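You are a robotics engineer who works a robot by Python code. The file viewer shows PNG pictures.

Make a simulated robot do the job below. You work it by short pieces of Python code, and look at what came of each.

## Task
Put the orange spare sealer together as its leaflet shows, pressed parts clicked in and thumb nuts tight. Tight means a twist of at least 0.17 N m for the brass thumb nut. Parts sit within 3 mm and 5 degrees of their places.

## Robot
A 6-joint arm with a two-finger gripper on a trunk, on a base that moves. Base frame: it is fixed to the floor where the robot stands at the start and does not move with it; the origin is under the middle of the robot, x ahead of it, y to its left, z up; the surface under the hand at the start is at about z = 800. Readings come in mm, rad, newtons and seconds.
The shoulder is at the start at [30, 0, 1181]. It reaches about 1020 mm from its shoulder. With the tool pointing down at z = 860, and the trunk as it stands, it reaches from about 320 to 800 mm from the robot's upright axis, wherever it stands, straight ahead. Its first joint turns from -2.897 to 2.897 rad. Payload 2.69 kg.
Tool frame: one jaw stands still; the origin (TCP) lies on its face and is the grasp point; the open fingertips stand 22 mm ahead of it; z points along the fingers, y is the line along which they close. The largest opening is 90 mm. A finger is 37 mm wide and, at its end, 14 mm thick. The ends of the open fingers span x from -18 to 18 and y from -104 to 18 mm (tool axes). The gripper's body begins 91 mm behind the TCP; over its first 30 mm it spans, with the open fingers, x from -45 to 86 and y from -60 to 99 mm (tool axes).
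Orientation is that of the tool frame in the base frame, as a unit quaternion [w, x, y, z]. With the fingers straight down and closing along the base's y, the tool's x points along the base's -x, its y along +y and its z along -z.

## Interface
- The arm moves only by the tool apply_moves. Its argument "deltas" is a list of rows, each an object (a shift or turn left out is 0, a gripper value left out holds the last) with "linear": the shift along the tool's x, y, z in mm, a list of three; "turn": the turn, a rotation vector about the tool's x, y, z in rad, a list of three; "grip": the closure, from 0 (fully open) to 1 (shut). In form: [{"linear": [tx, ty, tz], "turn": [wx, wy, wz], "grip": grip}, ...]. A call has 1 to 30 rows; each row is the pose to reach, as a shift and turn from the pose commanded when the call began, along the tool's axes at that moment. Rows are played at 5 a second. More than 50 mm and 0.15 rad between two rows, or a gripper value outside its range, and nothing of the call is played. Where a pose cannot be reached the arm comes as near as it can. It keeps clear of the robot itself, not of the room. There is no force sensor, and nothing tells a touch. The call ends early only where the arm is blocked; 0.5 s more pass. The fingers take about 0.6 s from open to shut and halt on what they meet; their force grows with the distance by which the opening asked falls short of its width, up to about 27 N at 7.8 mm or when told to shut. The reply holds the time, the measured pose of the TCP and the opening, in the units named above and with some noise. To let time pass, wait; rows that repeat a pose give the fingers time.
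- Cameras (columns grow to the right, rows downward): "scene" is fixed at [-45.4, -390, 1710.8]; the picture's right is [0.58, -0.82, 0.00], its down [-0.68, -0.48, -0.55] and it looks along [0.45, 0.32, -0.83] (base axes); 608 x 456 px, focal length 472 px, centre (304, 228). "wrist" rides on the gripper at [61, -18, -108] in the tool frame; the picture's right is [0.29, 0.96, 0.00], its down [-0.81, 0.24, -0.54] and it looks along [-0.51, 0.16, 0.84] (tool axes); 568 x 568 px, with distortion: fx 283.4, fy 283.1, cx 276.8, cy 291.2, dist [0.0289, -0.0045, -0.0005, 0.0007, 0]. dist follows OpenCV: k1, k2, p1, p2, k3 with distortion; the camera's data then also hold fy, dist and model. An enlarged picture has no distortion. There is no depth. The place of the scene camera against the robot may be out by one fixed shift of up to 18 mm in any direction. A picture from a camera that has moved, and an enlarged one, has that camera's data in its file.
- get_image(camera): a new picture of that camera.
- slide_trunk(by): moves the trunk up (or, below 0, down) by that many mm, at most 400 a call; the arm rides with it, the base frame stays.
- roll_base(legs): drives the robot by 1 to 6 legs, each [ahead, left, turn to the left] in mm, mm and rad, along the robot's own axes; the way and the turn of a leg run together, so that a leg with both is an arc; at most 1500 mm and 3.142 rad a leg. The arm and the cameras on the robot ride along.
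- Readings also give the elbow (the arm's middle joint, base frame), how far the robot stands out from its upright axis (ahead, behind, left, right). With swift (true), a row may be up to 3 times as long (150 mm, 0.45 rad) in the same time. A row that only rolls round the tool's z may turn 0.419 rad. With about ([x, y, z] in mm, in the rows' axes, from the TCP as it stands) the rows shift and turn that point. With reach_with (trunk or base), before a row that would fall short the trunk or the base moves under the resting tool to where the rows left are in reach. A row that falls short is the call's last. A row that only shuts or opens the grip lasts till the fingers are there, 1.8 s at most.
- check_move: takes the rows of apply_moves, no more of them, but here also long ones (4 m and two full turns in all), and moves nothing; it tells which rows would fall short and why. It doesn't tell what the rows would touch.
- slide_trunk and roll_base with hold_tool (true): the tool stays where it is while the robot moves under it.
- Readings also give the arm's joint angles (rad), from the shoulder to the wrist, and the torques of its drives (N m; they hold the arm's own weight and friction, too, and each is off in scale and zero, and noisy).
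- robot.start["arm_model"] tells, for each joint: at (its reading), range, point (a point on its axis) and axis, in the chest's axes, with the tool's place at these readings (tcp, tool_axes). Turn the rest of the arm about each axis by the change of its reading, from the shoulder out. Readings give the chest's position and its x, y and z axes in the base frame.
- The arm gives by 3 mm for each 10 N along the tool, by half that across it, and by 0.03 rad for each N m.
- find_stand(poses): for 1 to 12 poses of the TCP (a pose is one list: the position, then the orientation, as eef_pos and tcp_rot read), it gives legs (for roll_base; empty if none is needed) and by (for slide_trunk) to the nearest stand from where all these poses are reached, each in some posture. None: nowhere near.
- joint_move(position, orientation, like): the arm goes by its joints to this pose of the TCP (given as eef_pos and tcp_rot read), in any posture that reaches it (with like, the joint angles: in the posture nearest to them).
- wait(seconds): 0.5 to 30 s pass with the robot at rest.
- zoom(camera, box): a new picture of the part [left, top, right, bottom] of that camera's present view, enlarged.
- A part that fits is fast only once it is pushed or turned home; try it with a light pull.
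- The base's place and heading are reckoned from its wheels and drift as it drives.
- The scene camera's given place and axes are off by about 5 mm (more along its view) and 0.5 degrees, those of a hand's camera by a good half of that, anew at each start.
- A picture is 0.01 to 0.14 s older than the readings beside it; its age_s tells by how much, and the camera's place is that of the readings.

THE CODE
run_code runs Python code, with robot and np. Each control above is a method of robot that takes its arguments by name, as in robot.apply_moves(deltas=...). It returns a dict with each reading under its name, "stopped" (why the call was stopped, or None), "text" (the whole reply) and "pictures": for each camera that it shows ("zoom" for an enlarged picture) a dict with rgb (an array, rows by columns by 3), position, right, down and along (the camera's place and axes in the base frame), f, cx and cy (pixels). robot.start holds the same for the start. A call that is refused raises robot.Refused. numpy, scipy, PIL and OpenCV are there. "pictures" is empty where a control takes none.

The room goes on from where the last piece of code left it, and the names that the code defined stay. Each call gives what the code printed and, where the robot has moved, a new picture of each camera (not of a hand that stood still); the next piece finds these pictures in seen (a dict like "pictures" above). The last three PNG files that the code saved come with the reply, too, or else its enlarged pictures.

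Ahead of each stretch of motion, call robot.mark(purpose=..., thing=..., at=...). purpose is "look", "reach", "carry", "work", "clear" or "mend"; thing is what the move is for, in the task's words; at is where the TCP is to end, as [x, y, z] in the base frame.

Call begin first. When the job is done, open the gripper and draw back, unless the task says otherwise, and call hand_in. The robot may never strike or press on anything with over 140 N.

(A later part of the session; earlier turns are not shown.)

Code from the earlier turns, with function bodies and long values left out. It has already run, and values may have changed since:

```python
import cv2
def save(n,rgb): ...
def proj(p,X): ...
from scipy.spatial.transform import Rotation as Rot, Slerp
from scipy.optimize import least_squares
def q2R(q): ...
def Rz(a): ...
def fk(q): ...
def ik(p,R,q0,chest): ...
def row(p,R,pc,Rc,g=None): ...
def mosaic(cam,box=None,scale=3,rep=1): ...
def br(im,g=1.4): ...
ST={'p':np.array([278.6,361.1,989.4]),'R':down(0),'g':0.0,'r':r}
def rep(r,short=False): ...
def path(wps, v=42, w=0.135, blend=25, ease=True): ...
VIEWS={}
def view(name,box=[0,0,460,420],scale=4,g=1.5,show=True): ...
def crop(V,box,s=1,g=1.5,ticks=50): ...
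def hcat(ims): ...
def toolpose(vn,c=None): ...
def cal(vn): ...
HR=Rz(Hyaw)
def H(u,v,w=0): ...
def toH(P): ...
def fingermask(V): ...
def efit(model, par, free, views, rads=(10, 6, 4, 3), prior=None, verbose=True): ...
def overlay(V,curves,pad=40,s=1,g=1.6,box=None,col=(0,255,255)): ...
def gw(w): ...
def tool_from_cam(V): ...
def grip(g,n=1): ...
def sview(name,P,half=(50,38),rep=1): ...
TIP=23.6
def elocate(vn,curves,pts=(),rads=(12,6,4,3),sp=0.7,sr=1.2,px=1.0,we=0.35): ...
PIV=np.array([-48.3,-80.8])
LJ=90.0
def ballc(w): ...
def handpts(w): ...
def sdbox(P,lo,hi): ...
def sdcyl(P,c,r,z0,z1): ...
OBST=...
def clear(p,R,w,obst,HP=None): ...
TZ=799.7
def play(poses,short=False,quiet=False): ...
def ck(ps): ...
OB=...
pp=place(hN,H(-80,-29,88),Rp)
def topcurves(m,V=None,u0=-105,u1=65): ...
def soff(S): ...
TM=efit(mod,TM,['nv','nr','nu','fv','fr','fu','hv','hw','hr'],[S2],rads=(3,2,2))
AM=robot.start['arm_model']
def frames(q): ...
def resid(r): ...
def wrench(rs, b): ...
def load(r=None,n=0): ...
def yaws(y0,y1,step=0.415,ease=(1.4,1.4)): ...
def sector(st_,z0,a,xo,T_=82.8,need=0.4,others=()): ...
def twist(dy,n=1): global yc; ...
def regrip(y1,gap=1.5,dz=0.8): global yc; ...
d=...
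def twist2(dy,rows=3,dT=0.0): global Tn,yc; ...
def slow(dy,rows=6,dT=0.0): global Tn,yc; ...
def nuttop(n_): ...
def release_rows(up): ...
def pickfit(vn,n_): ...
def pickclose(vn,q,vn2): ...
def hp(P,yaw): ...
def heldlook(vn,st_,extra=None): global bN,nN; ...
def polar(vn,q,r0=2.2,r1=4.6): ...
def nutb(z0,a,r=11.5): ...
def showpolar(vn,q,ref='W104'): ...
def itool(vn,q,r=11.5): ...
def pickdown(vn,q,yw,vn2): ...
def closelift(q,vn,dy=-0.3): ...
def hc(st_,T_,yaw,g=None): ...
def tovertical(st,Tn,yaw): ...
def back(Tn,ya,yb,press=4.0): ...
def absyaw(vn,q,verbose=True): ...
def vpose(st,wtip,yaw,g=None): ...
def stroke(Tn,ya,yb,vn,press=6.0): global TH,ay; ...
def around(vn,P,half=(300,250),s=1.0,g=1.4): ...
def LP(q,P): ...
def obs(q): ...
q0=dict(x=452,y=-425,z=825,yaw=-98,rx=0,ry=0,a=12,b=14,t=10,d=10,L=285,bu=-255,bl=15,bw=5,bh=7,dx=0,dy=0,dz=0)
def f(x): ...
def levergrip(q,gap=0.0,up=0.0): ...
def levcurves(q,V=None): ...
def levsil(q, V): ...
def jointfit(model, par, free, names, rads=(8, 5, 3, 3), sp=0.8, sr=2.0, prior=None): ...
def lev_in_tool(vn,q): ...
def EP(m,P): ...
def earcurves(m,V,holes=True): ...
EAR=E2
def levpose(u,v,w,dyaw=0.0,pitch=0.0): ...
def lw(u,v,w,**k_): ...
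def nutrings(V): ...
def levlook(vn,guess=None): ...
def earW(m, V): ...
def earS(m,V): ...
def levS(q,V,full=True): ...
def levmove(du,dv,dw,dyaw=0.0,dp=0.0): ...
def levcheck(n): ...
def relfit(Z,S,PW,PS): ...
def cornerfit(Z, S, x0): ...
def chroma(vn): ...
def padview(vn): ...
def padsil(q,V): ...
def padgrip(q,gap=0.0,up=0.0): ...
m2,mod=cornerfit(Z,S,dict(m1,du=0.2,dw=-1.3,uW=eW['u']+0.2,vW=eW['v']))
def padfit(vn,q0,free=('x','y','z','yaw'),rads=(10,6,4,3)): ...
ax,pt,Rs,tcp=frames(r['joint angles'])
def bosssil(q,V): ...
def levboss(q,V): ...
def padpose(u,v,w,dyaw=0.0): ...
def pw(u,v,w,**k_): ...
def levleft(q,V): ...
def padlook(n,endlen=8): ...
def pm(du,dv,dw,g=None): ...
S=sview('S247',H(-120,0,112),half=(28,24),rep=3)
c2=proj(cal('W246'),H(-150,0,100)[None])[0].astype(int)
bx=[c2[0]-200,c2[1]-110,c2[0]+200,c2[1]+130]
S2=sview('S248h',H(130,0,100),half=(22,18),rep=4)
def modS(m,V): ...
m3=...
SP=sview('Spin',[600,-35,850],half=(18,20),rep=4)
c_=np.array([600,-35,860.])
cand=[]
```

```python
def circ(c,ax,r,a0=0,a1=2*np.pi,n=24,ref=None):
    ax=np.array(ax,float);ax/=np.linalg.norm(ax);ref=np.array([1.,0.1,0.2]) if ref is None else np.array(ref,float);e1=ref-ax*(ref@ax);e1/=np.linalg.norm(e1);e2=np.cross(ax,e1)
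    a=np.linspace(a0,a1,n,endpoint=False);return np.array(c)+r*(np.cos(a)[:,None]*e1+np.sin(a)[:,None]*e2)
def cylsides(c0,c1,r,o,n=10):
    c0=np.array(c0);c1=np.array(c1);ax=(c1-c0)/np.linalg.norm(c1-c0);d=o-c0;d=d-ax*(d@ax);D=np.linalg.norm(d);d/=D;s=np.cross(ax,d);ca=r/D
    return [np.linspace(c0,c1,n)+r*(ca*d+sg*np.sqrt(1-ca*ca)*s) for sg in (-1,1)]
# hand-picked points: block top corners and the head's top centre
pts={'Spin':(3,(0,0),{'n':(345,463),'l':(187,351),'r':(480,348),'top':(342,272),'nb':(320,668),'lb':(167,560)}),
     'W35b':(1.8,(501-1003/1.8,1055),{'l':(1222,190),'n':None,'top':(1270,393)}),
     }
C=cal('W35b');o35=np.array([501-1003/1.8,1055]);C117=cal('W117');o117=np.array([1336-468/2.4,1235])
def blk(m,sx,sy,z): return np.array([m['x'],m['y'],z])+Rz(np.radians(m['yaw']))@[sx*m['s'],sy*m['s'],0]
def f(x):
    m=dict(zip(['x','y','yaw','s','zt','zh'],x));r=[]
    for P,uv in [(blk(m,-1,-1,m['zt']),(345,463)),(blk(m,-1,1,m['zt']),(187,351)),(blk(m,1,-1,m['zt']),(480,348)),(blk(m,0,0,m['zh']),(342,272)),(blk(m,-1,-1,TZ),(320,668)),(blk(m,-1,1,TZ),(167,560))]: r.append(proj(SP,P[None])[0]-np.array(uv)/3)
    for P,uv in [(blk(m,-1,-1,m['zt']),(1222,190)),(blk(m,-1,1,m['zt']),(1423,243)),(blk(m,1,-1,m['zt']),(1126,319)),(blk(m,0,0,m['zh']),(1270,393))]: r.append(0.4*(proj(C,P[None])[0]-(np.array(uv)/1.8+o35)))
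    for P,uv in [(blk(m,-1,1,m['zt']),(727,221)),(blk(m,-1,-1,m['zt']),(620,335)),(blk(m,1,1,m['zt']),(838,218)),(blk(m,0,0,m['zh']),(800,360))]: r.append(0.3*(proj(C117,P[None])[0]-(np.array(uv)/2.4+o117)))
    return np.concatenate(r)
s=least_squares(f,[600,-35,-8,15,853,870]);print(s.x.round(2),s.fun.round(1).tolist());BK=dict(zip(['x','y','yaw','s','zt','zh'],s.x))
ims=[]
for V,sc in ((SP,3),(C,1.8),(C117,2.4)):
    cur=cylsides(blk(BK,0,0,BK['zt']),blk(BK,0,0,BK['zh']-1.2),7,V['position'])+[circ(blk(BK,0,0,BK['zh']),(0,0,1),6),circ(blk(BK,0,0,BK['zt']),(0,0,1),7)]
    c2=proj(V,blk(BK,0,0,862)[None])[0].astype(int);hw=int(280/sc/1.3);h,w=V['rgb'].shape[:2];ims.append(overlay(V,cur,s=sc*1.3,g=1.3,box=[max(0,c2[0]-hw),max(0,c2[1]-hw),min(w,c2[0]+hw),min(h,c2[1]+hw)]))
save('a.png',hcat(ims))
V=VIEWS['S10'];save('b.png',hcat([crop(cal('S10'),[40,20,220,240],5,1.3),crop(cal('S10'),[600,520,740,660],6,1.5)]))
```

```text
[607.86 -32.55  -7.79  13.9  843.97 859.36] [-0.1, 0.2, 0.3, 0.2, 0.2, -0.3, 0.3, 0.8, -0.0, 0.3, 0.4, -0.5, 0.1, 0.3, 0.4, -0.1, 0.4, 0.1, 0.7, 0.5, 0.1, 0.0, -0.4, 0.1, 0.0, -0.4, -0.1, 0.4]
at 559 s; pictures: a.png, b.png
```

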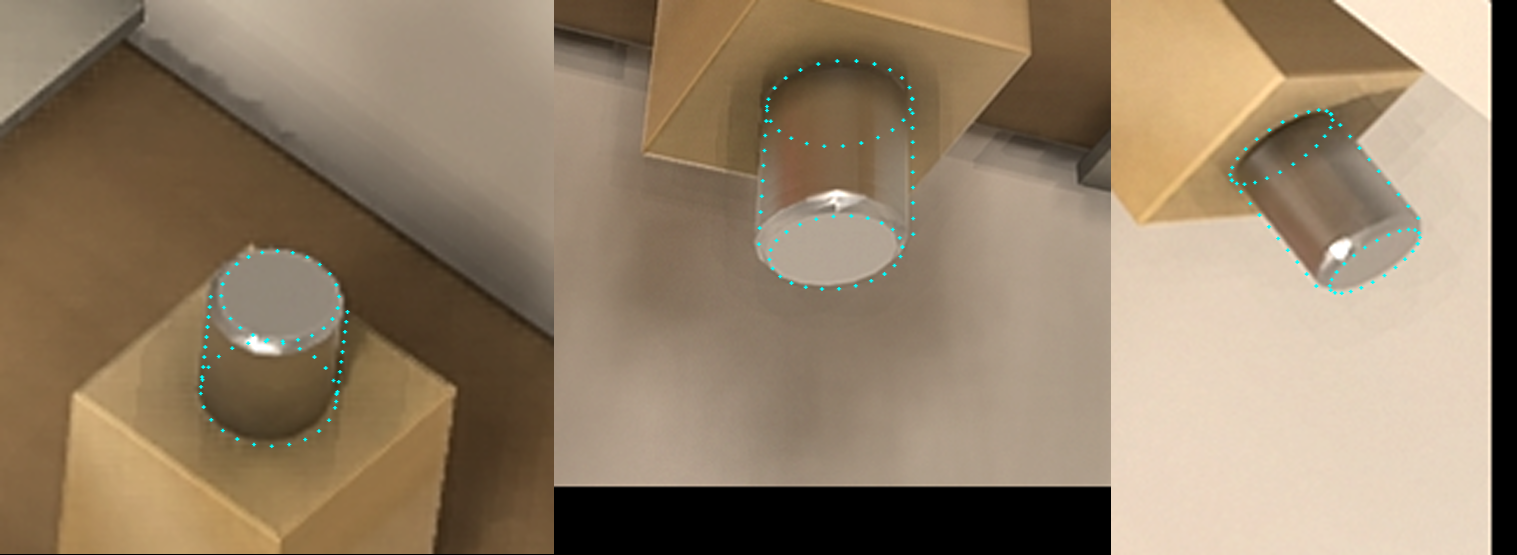

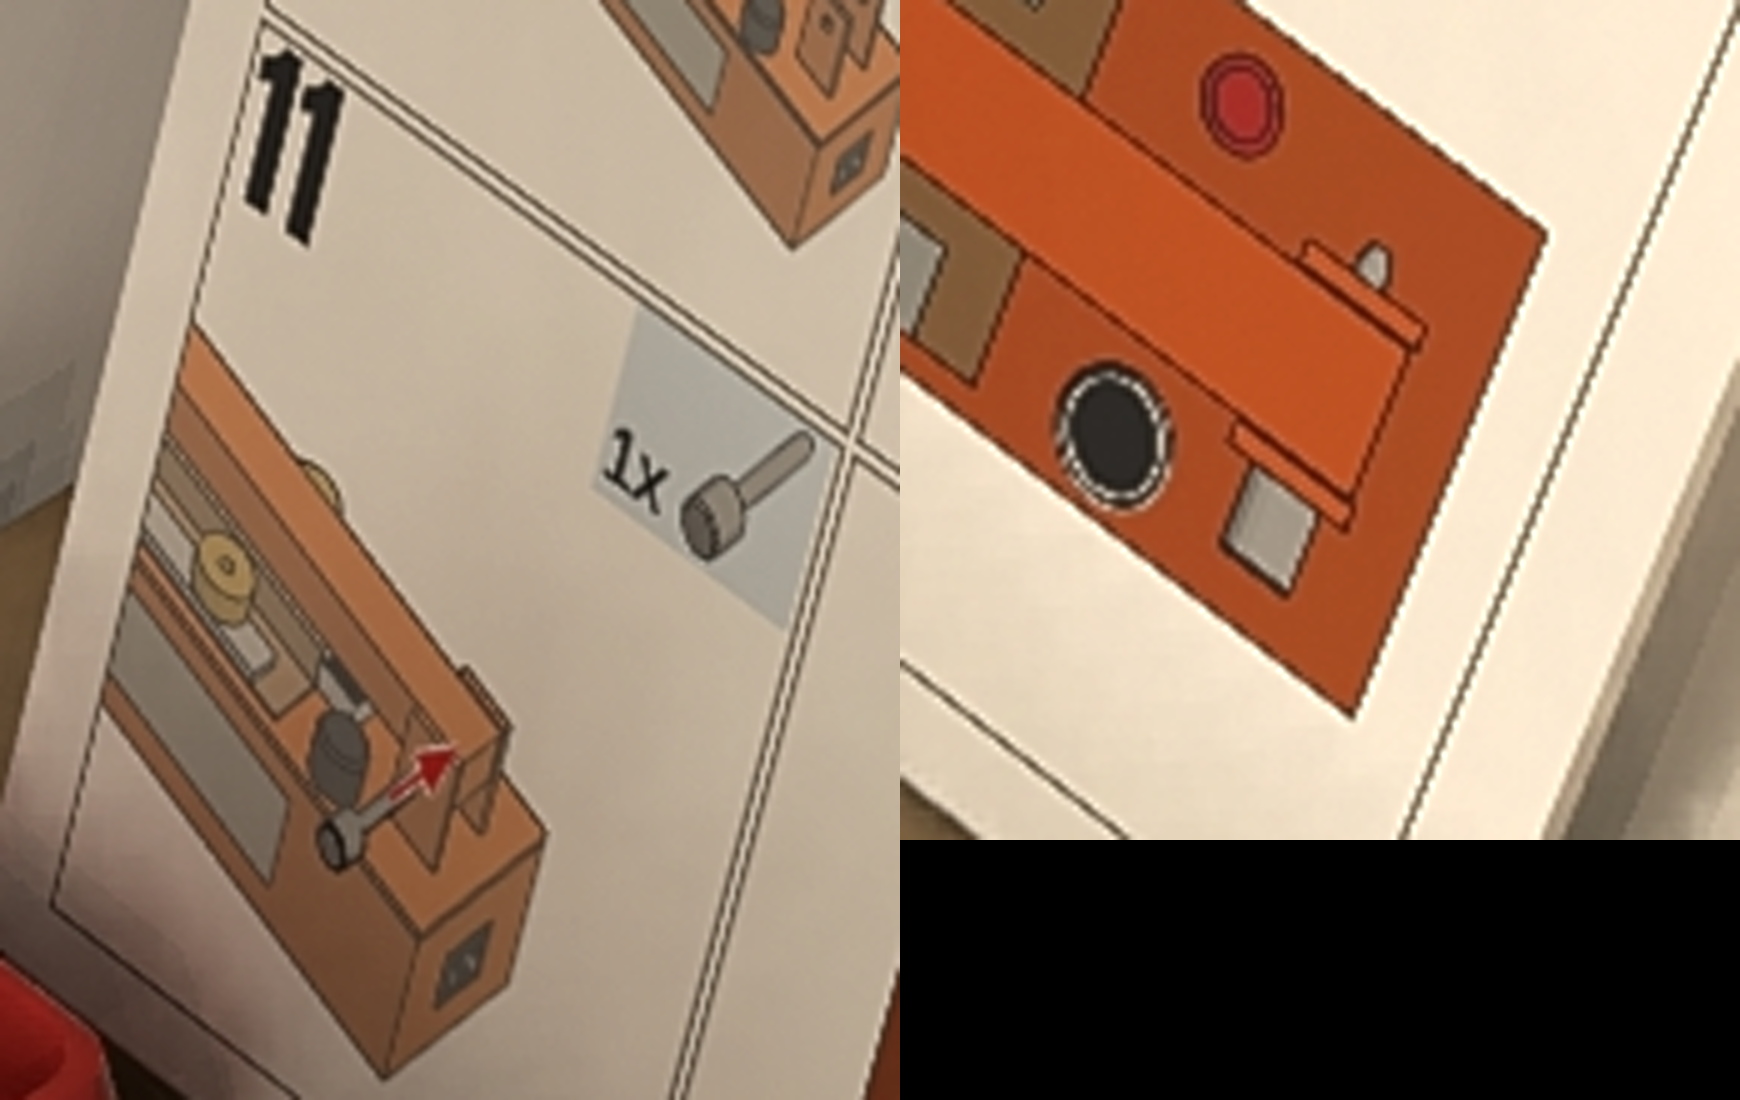

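```python
S=sview('Sjaw',H(-120,-15,125),half=(26,26),rep=4);p_,R_=np.array(ST['r']['eef_pos']),q2R(ST['r']['tcp_rot'])
view('W248',box=[60,40,420,500],scale=4,show=False);elocate('W248',[c[12:-3] for c in topcurves(TM)[:8] if len(c)>10],(),rads=(14,8,4,3),sp=1.2,sr=3.5);p_,R_=toolpose('W248');C=cal('W248')
def sph(V,c,r): 
    d=c-V['position'];D=np.linalg.norm(d);return circ(c-d/D*r*r/D,d,r*np.sqrt(1-r*r/D/D),n=36)
b_=ballc(ST['r']['opening']+0.8)
cur=[sph(S,p_+R_@[x_,*b_],10) for x_ in (-12,)]+[np.array([p_+R_@[x_,0,z_] for z_ in np.arange(-30,TIP+.1,2.68)]) for x_ in (-15,-18.5)]+[np.array([p_+R_@[x_,0,TIP] for x_ in np.arange(-18.5,18.6,3.7)])]
a=overlay(S,cur,s=3.2,g=1.8,box=[0,0,312,312])
cur=[sph(C,p_+R_@[x_,*b_],10) for x_ in (12,)]+[np.array([p_+R_@[x_,0,z_] for z_ in np.arange(-30,TIP+.1,2.68)]) for x_ in (15,18.5)]
b=overlay(C,cur,s=1.1,g=1.8,box=[330,560,1050,1400]);save('a.png',hcat([a,b]))
```

```text
view corr [-0.711  0.096  0.4   -0.571  0.436 -0.212] edges px [-0.6, 1.1, -2.9, 0.7] pts []
at 559 s; pictures: a.png
```

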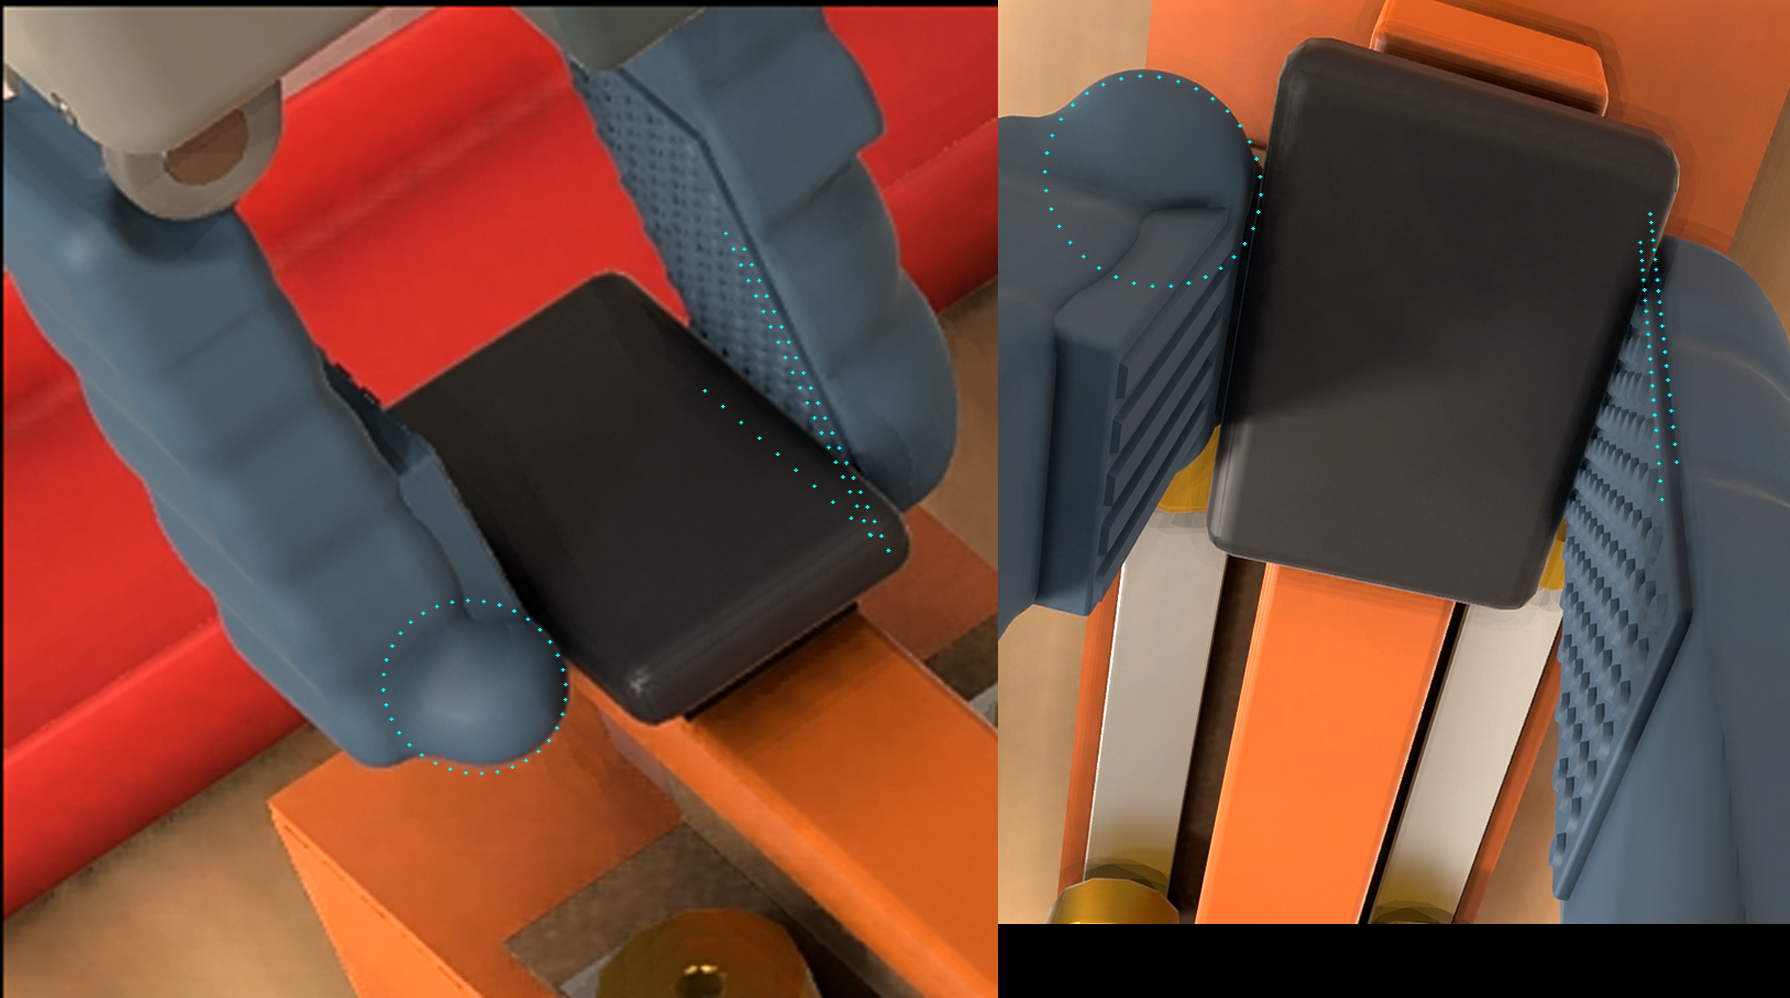

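```python
import inspect
from PIL import Image
a=robot.get_image(camera='scene')['pictures']['scene']['rgb']
b=robot.get_image(camera='wrist')['pictures']['wrist']['rgb']
import cv2
A=cv2.resize(a,None,fx=2,fy=2,interpolation=cv2.INTER_CUBIC)
Image.fromarray(A).save('sc.png');Image.fromarray(cv2.resize(b,None,fx=1.6,fy=1.6,interpolation=cv2.INTER_CUBIC)).save('wr.png')
print(OBST.keys());print(OB.keys());print(BK);print(EAR);print(PIV,LJ,TIP)
for k in AM: print(k,AM[k])
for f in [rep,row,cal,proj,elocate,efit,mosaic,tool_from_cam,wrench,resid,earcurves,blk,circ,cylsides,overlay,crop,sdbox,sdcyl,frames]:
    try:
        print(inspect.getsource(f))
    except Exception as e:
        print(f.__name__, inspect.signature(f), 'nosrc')
```

```text
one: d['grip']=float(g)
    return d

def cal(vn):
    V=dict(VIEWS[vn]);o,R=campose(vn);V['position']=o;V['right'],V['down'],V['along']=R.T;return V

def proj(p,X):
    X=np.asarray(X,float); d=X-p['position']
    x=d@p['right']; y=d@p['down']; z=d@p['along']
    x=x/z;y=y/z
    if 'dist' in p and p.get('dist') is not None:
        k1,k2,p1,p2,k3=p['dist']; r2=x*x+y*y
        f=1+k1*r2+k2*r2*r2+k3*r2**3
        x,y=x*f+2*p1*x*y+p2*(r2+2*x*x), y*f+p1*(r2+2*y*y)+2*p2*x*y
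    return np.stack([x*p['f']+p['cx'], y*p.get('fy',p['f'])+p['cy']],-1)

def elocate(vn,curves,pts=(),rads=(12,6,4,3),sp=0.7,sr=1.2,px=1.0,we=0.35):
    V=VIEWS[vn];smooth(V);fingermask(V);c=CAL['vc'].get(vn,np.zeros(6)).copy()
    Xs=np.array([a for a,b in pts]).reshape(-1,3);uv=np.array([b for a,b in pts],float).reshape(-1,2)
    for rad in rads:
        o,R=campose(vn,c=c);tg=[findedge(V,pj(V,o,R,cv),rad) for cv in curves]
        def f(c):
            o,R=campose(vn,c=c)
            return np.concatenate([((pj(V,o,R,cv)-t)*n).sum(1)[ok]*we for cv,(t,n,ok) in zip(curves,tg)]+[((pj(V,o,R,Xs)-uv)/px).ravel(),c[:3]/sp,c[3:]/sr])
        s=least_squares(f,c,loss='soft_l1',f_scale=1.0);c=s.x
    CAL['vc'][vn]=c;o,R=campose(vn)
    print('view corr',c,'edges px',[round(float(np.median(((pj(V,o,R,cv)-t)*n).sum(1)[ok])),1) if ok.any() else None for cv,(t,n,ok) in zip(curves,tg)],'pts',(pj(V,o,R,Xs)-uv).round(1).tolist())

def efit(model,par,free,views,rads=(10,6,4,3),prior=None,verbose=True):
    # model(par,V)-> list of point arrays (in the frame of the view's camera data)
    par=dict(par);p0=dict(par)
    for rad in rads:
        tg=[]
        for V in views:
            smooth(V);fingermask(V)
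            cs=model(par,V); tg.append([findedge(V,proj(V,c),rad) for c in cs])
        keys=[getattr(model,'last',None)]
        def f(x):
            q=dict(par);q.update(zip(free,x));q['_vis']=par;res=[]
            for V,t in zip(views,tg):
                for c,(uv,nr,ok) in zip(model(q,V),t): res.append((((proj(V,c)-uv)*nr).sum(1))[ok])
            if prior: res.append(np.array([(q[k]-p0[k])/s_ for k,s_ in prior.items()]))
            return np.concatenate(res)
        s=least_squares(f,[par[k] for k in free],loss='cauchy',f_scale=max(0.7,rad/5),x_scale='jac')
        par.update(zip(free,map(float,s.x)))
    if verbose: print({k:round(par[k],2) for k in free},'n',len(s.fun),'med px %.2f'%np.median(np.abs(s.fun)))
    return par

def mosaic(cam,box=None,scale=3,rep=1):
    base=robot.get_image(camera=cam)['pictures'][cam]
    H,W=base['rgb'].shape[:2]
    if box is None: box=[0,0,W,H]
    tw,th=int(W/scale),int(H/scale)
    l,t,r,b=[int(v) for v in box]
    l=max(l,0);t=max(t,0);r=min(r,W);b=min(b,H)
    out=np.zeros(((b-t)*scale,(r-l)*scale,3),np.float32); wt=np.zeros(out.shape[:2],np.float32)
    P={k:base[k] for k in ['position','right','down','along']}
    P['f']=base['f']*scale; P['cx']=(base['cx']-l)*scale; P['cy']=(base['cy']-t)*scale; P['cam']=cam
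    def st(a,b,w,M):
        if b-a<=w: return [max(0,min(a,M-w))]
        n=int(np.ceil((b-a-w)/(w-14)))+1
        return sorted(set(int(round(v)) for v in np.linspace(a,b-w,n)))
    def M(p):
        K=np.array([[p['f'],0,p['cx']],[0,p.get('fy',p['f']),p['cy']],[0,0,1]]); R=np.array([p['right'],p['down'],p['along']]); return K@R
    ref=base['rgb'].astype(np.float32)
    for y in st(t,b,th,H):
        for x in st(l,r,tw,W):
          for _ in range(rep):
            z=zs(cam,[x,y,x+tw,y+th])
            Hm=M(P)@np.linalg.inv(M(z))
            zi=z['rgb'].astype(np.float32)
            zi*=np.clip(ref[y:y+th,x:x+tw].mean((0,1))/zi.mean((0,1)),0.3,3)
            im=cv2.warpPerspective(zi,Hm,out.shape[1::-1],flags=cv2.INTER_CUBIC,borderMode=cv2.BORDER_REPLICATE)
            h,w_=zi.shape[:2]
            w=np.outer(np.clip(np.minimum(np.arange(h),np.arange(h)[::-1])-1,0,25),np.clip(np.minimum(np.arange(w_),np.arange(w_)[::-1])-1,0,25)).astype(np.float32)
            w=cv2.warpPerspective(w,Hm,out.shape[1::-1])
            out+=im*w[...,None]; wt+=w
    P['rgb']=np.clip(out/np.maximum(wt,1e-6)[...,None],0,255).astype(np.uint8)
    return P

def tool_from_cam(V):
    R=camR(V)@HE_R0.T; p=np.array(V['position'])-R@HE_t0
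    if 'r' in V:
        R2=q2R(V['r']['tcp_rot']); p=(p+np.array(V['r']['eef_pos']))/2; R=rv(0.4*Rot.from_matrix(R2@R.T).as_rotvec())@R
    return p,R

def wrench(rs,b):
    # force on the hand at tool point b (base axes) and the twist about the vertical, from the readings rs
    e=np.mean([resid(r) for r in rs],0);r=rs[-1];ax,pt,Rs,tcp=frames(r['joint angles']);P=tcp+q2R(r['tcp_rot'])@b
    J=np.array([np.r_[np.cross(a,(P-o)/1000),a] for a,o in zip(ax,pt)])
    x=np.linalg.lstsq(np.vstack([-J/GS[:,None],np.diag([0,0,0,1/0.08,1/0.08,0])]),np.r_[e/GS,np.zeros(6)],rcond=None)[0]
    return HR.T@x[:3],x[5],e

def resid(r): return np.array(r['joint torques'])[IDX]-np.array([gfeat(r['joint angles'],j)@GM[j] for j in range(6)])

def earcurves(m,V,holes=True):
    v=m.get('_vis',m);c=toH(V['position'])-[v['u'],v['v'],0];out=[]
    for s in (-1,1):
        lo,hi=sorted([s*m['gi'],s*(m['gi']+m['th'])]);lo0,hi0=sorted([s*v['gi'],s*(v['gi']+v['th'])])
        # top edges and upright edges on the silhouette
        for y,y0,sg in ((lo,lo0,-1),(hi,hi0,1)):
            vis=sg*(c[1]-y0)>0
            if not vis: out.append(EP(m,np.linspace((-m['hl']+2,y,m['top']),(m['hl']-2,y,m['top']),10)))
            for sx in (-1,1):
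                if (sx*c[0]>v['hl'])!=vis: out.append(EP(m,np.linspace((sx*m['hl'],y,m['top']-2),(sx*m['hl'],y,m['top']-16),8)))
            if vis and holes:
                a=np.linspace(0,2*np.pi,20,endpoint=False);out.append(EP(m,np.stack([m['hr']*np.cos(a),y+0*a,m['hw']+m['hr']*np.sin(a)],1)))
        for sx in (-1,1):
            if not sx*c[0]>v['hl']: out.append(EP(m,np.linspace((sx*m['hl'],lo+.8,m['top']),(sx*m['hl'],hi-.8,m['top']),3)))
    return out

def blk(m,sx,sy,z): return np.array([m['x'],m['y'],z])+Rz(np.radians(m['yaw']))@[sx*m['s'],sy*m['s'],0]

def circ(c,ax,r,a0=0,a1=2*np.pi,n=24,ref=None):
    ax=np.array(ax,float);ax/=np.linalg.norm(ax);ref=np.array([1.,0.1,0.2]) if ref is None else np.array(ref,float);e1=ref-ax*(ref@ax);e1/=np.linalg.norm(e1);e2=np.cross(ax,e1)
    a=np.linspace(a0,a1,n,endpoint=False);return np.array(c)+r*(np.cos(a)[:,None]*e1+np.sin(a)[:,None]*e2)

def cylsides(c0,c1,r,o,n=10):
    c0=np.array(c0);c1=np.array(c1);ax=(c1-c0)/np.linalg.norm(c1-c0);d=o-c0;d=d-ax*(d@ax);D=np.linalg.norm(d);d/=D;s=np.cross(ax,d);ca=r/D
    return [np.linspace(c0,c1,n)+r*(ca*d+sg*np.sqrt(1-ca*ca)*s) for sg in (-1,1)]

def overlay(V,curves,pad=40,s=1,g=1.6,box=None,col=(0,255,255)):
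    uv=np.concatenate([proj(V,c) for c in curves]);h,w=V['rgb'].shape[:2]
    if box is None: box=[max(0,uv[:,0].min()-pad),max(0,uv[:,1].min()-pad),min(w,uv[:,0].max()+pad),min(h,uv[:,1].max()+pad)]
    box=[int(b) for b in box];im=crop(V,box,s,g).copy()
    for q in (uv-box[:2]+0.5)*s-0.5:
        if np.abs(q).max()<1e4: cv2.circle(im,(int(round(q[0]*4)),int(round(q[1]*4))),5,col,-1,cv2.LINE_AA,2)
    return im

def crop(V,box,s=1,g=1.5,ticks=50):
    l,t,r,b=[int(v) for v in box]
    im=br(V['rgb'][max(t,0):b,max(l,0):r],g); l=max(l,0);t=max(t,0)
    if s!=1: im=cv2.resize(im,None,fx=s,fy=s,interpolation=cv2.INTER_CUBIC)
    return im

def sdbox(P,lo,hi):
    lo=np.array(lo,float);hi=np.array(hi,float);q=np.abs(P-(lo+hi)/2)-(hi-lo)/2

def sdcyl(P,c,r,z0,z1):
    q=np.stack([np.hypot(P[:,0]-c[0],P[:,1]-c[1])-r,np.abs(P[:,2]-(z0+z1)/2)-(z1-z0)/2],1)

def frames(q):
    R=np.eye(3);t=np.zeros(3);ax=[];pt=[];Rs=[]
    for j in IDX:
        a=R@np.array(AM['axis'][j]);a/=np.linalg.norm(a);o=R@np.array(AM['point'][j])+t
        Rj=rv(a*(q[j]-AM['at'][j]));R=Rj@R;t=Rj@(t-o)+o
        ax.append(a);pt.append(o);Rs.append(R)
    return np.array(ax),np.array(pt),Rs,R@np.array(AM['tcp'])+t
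at 559 s; pictures: sc.png, wr.png
```

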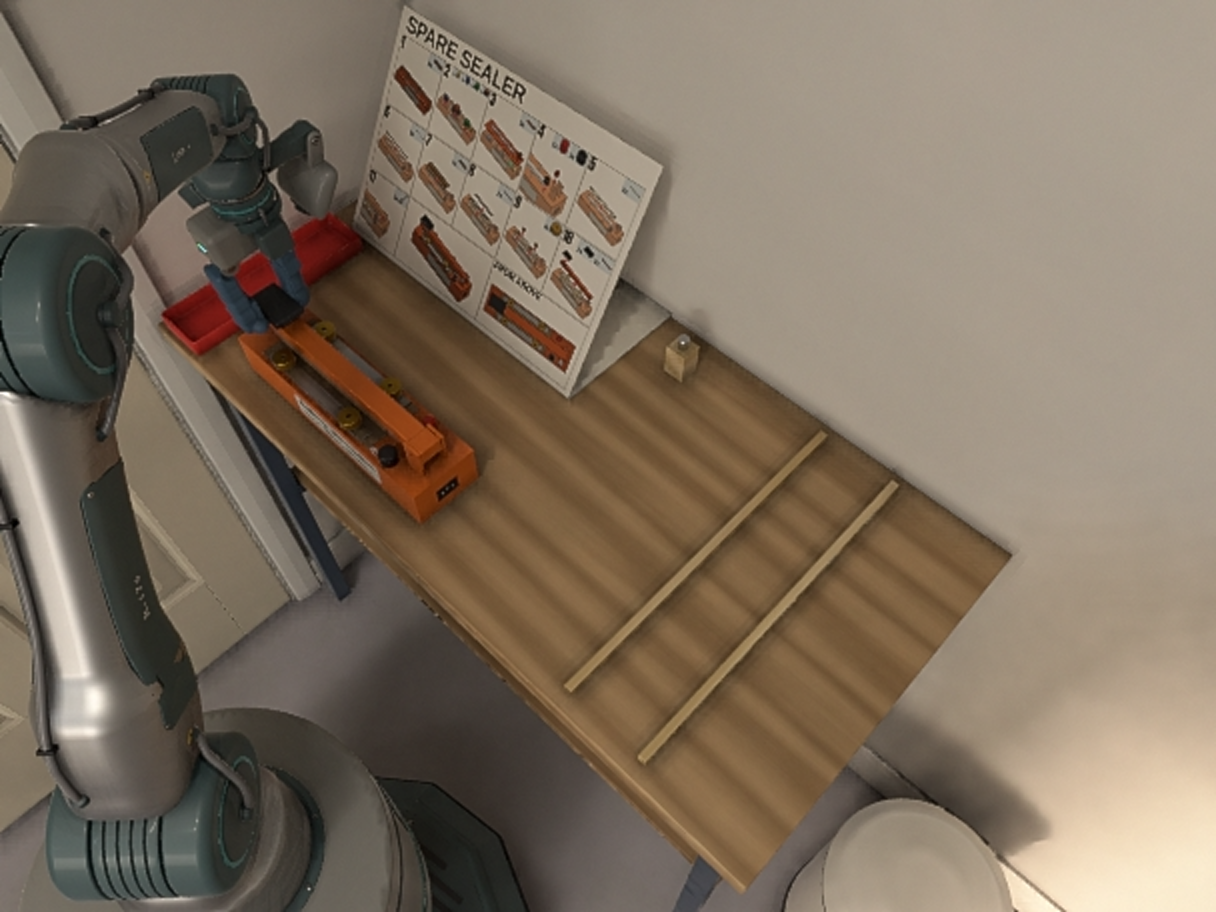

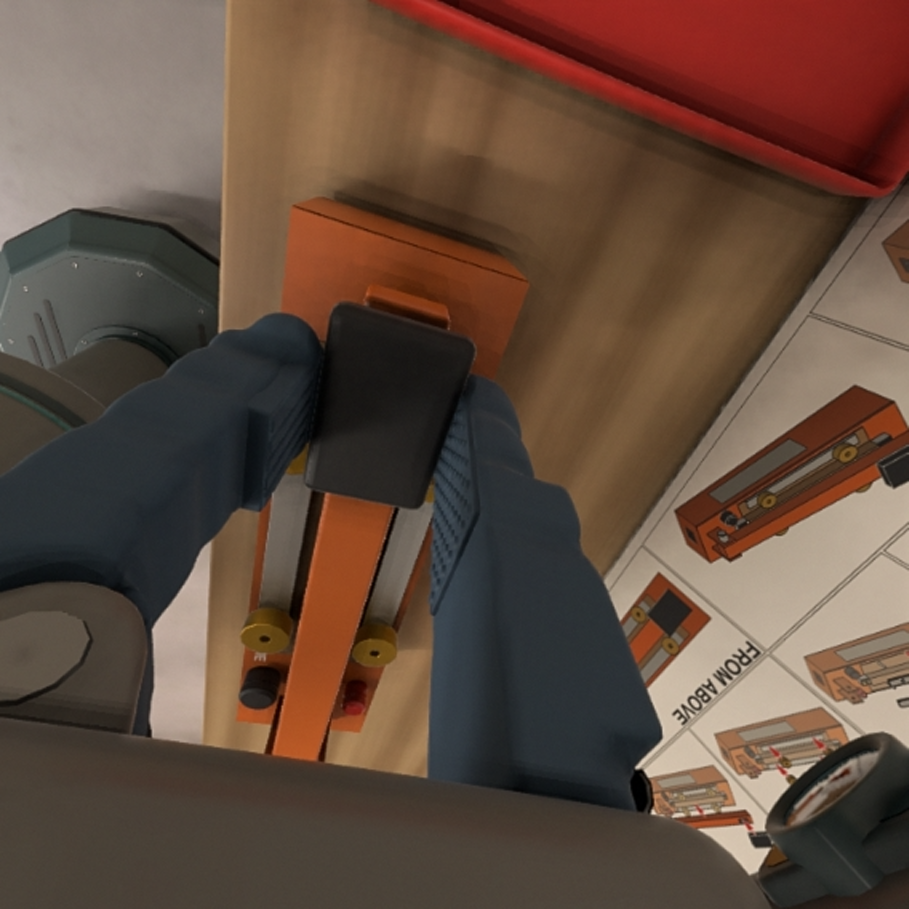

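```python
print(list(OBST.keys()));print(BK);print(EAR);print(PIV,LJ,TIP)
for k in AM: print(k,np.round(AM[k],2).tolist())
q0=np.array(ST['r']['joint angles']);CH=np.array(ST['r']['chest position'])
ax,pt,Rs_,tcp=frames(q0);print((pt+CH).round(0),tcp+CH)
pp,RR=fk(q0);print('wrist pts in tool',((pt-pp)@RR).round(0))
def Rpick(az,pitch=10):
    a=np.radians(az);t=np.radians(pitch)
    z=np.array([np.cos(a)*np.cos(t),np.sin(a)*np.cos(t),-np.sin(t)]);x=np.array([np.cos(a)*np.sin(t),np.sin(a)*np.sin(t),np.cos(t)])
    return np.stack([x,np.cross(z,x),z],1)
def Rins(roll,pitch=10):
    # pin (down at the pick) -> +v ; the hand leans by roll toward +u
    Rp=Rpick(0,pitch);d=Rp.T@[0,0,-1.];f=Rp.T@[1.,0,0]
    r=np.radians(roll);dv=HR@[0,1.,0];fv=HR@[-np.sin(r),0,-np.cos(r)]
    return np.stack([dv,fv,np.cross(dv,fv)],1)@np.stack([d,f,np.cross(d,f)],1).T
HEAD=np.array([607.9,-32.55,844.0])
def pinroot(pitch=10,gap=0.7,zc=5.9):
    # point on the pin axis at the head's underside, tool frame
    Rp=Rpick(0,pitch);d=Rp.T@[0,0,-1.];c=np.array([-12.5,-7,zc]);s=np.array([-18.5,-7,TIP])@d+gap
    return c+d*(s-c@d),d
b,d=pinroot();print(b,d)
for az in (15,25,35,45):
    R=Rpick(az);p=HEAD-R@b
    for g in ([0.3,0.8,0,1.6,2.3,1.2,0],[0.3,0.8,0,1.6,-2.3,1.2,0],[0.3,0.8,0,1.6,0.8,-1.2,2.8],[0.3,0.8,0,1.6,-0.8,-1.2,-2.8]):
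        q,e=ik(p,R,g,CH);print(az,q.round(2),round(e,1))
for roll in (20,35,45):
    R=Rins(roll);p=H(135.4,-18,92.4)-R@b
    q,e=ik(p,R,[0,0.2,0,2,0.5,1,0],CH);print('ins',roll,q.round(2),round(e,1),p.round(0),clear(toH(p),HR.T@R,14,OBST))
```

```text
['anvil', 'earN', 'earF', 'bpR', 'bpL', 'sNR', 'sFR', 'sNL', 'sFL', 'cap', 'knob', 'strip', 'hat', 'flange', 'clN', 'clF', 'nNR', 'nFR', 'nFL', 'nNL', 'lever', 'boss', 'housing']
{'x': np.float64(607.8581228955879), 'y': np.float64(-32.55230500037505), 'yaw': np.float64(-7.79123689958363), 's': np.float64(13.900822051690257), 'zt': np.float64(843.9724174268554), 'zh': np.float64(859.3593975317278)}
{'u': 135.4371002820769, 'v': -0.20241392024687851, 'gi': 13.821043064745544, 'th': 3.986924069375902, 'hl': 11.875958844290908, 'top': 103.0983901640499, 'hw': 92.4387144983118, 'hr': 3.3120762493595164, 'yaw': 0.0}
[-48.3 -80.8] 90.0 23.6
at [-0.75, 0.39, 0.0, 1.74, -0.0, 1.01, 0.75]
range [[-2.86, 2.86], [-1.47, 2.06], [0.0, 0.0], [0.03, 2.57], [-2.86, 2.86], [-2.01, 2.01], [-3.0, 3.0]]
point [[27.7, -1.7, -172.4], [27.4, -2.0, 0.7], [60.8, 29.0, 113.5], [165.8, 126.2, 362.0], [255.8, 209.6, 332.6], [414.8, 356.6, 198.7], [415.0, 356.8, 128.7]]
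axis [[0.0, 0.0, -1.0], [-0.68, 0.73, -0.0], [0.0, 0.0, 0.0], [-0.68, 0.73, -0.0], [0.62, 0.58, -0.53], [-0.68, 0.73, -0.0], [0.0, 0.0, -1.0]]
Traceback (most recent call last):
  File "code358", line 2, in <module>
    for k in AM: print(k,np.round(AM[k],2).tolist())
                         ~~~~~~~~^^^^^^^^^
numpy._core._exceptions._UFuncOutputCastingError: Cannot cast ufunc 'multiply' output from dtype('float64') to dtype('bool') with casting rule 'same_kind'
at 559 s; pictures: none, as the robot has not moved
```

```python
q0=np.array(ST['r']['joint angles']);CH=np.array(ST['r']['chest position'])
ax,pt,Rs_,tcp=frames(q0);print((pt+CH).round(0),tcp+CH)
pp,RR=fk(q0);print('wrist pts in tool',((pt-pp)@RR).round(0))
def Rpick(az,pitch=10):
    a=np.radians(az);t=np.radians(pitch)
    z=np.array([np.cos(a)*np.cos(t),np.sin(a)*np.cos(t),-np.sin(t)]);x=np.array([np.cos(a)*np.sin(t),np.sin(a)*np.sin(t),np.cos(t)])
    return np.stack([x,np.cross(z,x),z],1)
def Rins(roll,pitch=10):
    # pin (down at the pick) -> +v ; the hand leans by roll toward +u
    Rp=Rpick(0,pitch);d=Rp.T@[0,0,-1.];f=Rp.T@[1.,0,0]
    r=np.radians(roll);dv=HR@[0,1.,0];fv=HR@[-np.sin(r),0,-np.cos(r)]
    return np.stack([dv,fv,np.cross(dv,fv)],1)@np.stack([d,f,np.cross(d,f)],1).T
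HEAD=np.array([607.9,-32.55,844.0])
def pinroot(pitch=10,gap=0.7,zc=5.9):
    # point on the pin axis at the head's underside, tool frame
    Rp=Rpick(0,pitch);d=Rp.T@[0,0,-1.];c=np.array([-12.5,-7,zc]);s=np.array([-18.5,-7,TIP])@d+gap
    return c+d*(s-c@d),d
b,d=pinroot();print(b,d)
for az in (15,25,35,45):
    R=Rpick(az);p=HEAD-R@b
    for g in ([0.3,0.8,0,1.6,2.3,1.2,0],[0.3,0.8,0,1.6,-2.3,1.2,0],[0.3,0.8,0,1.6,0.8,-1.2,2.8],[0.3,0.8,0,1.6,-0.8,-1.2,-2.8]):
        q,e=ik(p,R,g,CH);print(az,q.round(2),round(e,1))
for roll in (20,35,45):
    R=Rins(roll);p=H(135.4,-18,92.4)-R@b
    q,e=ik(p,R,[0,0.2,0,2,0.5,1,0],CH);print('ins',roll,q.round(2),round(e,1),p.round(0),clear(toH(p),HR.T@R,14,OBST))
```

```text
[[-110.   -0.  769.]
 [-111.   -1.  942.]
 [  53.  126. 1294.]
 [ 152.  203. 1278.]
 [ 334.  343. 1169.]
 [ 339.  343. 1099.]] [349.343 342.619 931.453]
wrist pts in tool [[-405. -416.  133.]
 [-404. -406.  -39.]
 [-254. -239. -380.]
 [-164. -153. -358.]
 [  -0.    0. -238.]
 [   0.   -0. -168.]]
[-22.035  -7.      7.581] [-0.985  0.     0.174]
15 [0.2  0.71 0.   1.96 2.58 0.98 0.25] 0.0
15 [ 0.2   0.71  0.    1.96 -3.7   0.98  0.25] 0.0
15 [ 0.2   0.71  0.    1.96 -0.56 -0.98  3.39] 0.0
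15 [ 0.2   0.71  0.    1.96 -0.56 -0.98 -2.9 ] 0.0
25 [0.27 0.75 0.   1.88 2.3  1.02 0.39] 0.0
25 [ 0.27  0.75  0.    1.88 -3.99  1.02  0.39] 0.0
25 [ 0.27  0.75  0.    1.88 -0.85 -1.02  3.53] 0.0
25 [ 0.27  0.75  0.    1.88 -0.85 -1.02 -2.76] 0.0
35 [0.32 0.79 0.   1.77 2.03 1.08 0.52] 0.0
35 [ 0.32  0.79  0.    1.77 -4.25  1.08  0.52] 0.0
35 [ 0.32  0.79  0.    1.77 -1.11 -1.08  3.66] 0.0
35 [ 0.32  0.79  0.    1.77 -1.11 -1.08 -2.62] 0.0
45 [0.35 0.85 0.   1.63 1.81 1.17 0.65] 0.0
45 [ 0.35  0.85  0.    1.63 -4.47  1.17  0.65] 0.0
45 [ 0.35  0.85  0.    1.63 -1.33 -1.17  3.79] 0.0
45 [ 0.35  0.85  0.    1.63 -1.33 -1.17 -2.49] 0.0
ins 20 [-0.11 -0.04  0.    2.38  0.52  0.6  -0.13] 0.0 [257. 107. 897.] (0.7538593513494677, 'knob')
ins 35 [ 0.07 -0.01  0.    2.44  0.98  0.72 -0.65] 0.0 [257. 105. 898.] (0.6904692828878094, 'earN')
ins 45 [ 0.18  0.05  0.    2.47  1.18  0.86 -0.89] 0.0 [257. 104. 899.] (0.48392045976999576, 'earN')
at 559 s; pictures: none, as the robot has not moved
```

```python
OBST['pad']=lambda P: sdbox(P,(-149,-20,100),(-89,20,120.5))
def sdleaf(P):
    t=np.radians(30);n=np.array([-np.cos(t),np.sin(t)])
    a=(P[:,1]-195)*n[0]+P[:,2]*n[1];q=np.stack([a,P[:,0]-154,P[:,2]-265],1)
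    return np.linalg.norm(np.maximum(q,0),axis=1)+np.minimum(q.max(1),0)
BKH=toH(np.array([BK['x'],BK['y'],844.]))
ROOM={'leaf':sdleaf,'wall':lambda P:383-P[:,1],'table':lambda P:sdbox(P,(-300,-85,-30),(700,383,0.7)),'rails':lambda P:sdbox(P,(415,-40,0),(540,350,12.7)),
      'block':lambda P:sdbox(P,(BKH[0]-14,BKH[1]-14,0),(BKH[0]+14,BKH[1]+14,BKH[2])),'head':lambda P:sdcyl(P,BKH,7,BKH[2],BKH[2]+15.3)}
def bodypts():
    P=[];r=[]
    for x in np.linspace(-45,86,8):
        for y in np.linspace(-60,105,9):
            for z in (-91,-121,-160): P.append([x,y,z]);r.append(0)
    P.append([85,-25,-140]);r.append(50)
    for z in (-170,-200,-238): P.append([0,0,z]);r.append(62)
    return np.array(P,float),np.array(r,float)
BP=bodypts()
def fullHP(w):
    a,b_=handpts(w);return np.vstack([a,BP[0]]),np.r_[b_,BP[1]]
def follow(ps,q=None,w=30,obst=None,show=True,HP=None):
    q=np.array(ST['r']['joint angles']) if q is None else q;ch=np.array(ST['r']['chest position']);HP=fullHP(w) if HP is None else HP;obst={**OBST,**ROOM} if obst is None else obst;out=[]
    for p,R,g in ps:
        qn,e=ik(p,R,q,ch);c=clear(toH(p),HR.T@R,w,obst,HP)
        if show: print(toH(p).round(0),qn[[0,1,3,4,5,6]].round(2),'dq %.2f'%np.abs(qn-q).max(),'e %.1f'%e,'%.1f %s'%c)
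        q=qn;out.append(c)
    return q,min(out)
AZ=28;RP=Rpick(AZ);bP,dP=pinroot(gap=1.5);pP=HEAD-RP@bP
fw=np.array([np.cos(np.radians(AZ)),np.sin(np.radians(AZ)),0])
pre=pP-55*fw+RP[:,1]*4+[0,0,8]
p0=ST['p'];R0=ST['R']
print('geodesic',Rot.from_matrix(R0.T@RP).magnitude())
up1=p0+R0[:,1]*1.5+[0,0,6];up2=up1+[0,0,45]
sl=Slerp([0,1],Rot.from_matrix([R0,RP]))
ps=path([(up1,R0,gw(47)),(up2,R0,gw(47)),(H(150,110,215),sl(0.6).as_matrix(),gw(34)),(pre-25*fw+[0,0,25],sl(0.95).as_matrix(),gw(30)),(pre,RP,gw(30))],blend=40)
print(len(ps));follow(ps,w=47)
```

```text
geodesic 1.6173864493015941
17
[-120.   23.  139.] [-0.66  0.45  1.54 -0.05  1.12  2.39] dq 0.04 e 0.0 3.7 pad
[-116.   24.  171.] [-0.65  0.43  1.49 -0.05  1.19  2.38] dq 0.07 e 0.0 27.1 pad
[-87.  34. 182.] [-0.59  0.33  1.61 -0.01  1.07  2.36] dq 0.12 e 0.0 36.4 pad
[-51.  45. 187.] [-0.5   0.24  1.74  0.06  0.93  2.3 ] dq 0.14 e 0.0 45.0 pad
[-15.  57. 192.] [-0.41  0.16  1.85  0.16  0.8   2.21] dq 0.12 e 0.0 58.5 lever
[ 21.  68. 197.] [-0.3   0.1   1.94  0.31  0.7   2.07] dq 0.15 e 0.0 61.5 lever
[ 57.  80. 202.] [-0.19  0.06  2.02  0.51  0.62  1.86] dq 0.20 e 0.0 66.6 lever
[ 93.  92. 207.] [-0.07  0.03  2.08  0.76  0.59  1.61] dq 0.25 e 0.0 74.6 lever
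[128. 104. 211.] [0.05 0.02 2.13 1.03 0.61 1.35] dq 0.26 e 0.0 83.0 earF
[158. 122. 205.] [0.15 0.06 2.16 1.27 0.64 1.11] dq 0.25 e 0.0 84.1 earF
[181. 148. 187.] [0.22 0.14 2.16 1.48 0.69 0.9 ] dq 0.21 e 0.0 90.7 earF
[204. 174. 168.] [0.28 0.24 2.15 1.66 0.76 0.73] dq 0.18 e 0.0 87.7 leaf
[226. 201. 148.] [0.33 0.34 2.12 1.8  0.84 0.61] dq 0.14 e 0.0 74.7 leaf
[248. 228. 128.] [0.37 0.45 2.08 1.91 0.93 0.53] dq 0.11 e 0.0 64.7 leaf
[271. 255. 108.] [0.4  0.56 2.02 1.99 1.01 0.48] dq 0.11 e 0.0 60.8 leaf
[269. 277.  86.] [0.38 0.66 1.98 2.1  1.08 0.43] dq 0.11 e 0.0 34.7 block
[264. 284.  77.] [0.37 0.69 1.97 2.15 1.1  0.41] dq 0.05 e 0.0 22.7 block
at 559 s; pictures: none, as the robot has not moved
```

```python
robot.mark(purpose='clear',thing='handle pad',at=[float(x) for x in up2])
grip(gw(47))
ps=path([(up1,R0,gw(47)),(up2-[0,0,5],R0,gw(47)),(H(165,115,185),sl(0.62).as_matrix(),gw(34)),(pre-30*fw+[0,0,25],sl(0.95).as_matrix(),gw(30)),(pre,RP,gw(30))],blend=40)
print(follow(ps[2:],w=40,show=False)[1])
if ck(ps):
    robot.mark(purpose='reach',thing='hinge pin',at=[float(x) for x in pre])
    play(ps)
    view('pin1',box=[60,20,460,420],scale=4)
```

```text
t 560.1 pos [352.1 345.4 926.3] err [-1.089 -0.769  1.284] rot err mrad [6. 0. 5.] yaw -97.95 open 46.9 stop None
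(22.673710024113188, 'block')
16 every row is in reach
t 564.4 pos [560.8 -68.6 873.9] err [-0.488  1.192 -1.917] rot err mrad [7. 1. 2.] yaw -151.86 open 30.2 stop None
   q [0.37, 0.681, 0.0, 1.977, 2.154, 1.105, 0.408] tau [0.32, -30.18, -1.52, -8.38, 0.58, 1.17, 0.04] chest [-138.1, -0.2, 942.0]
at 564 s; pictures: scene, wrist, pin1.png
```

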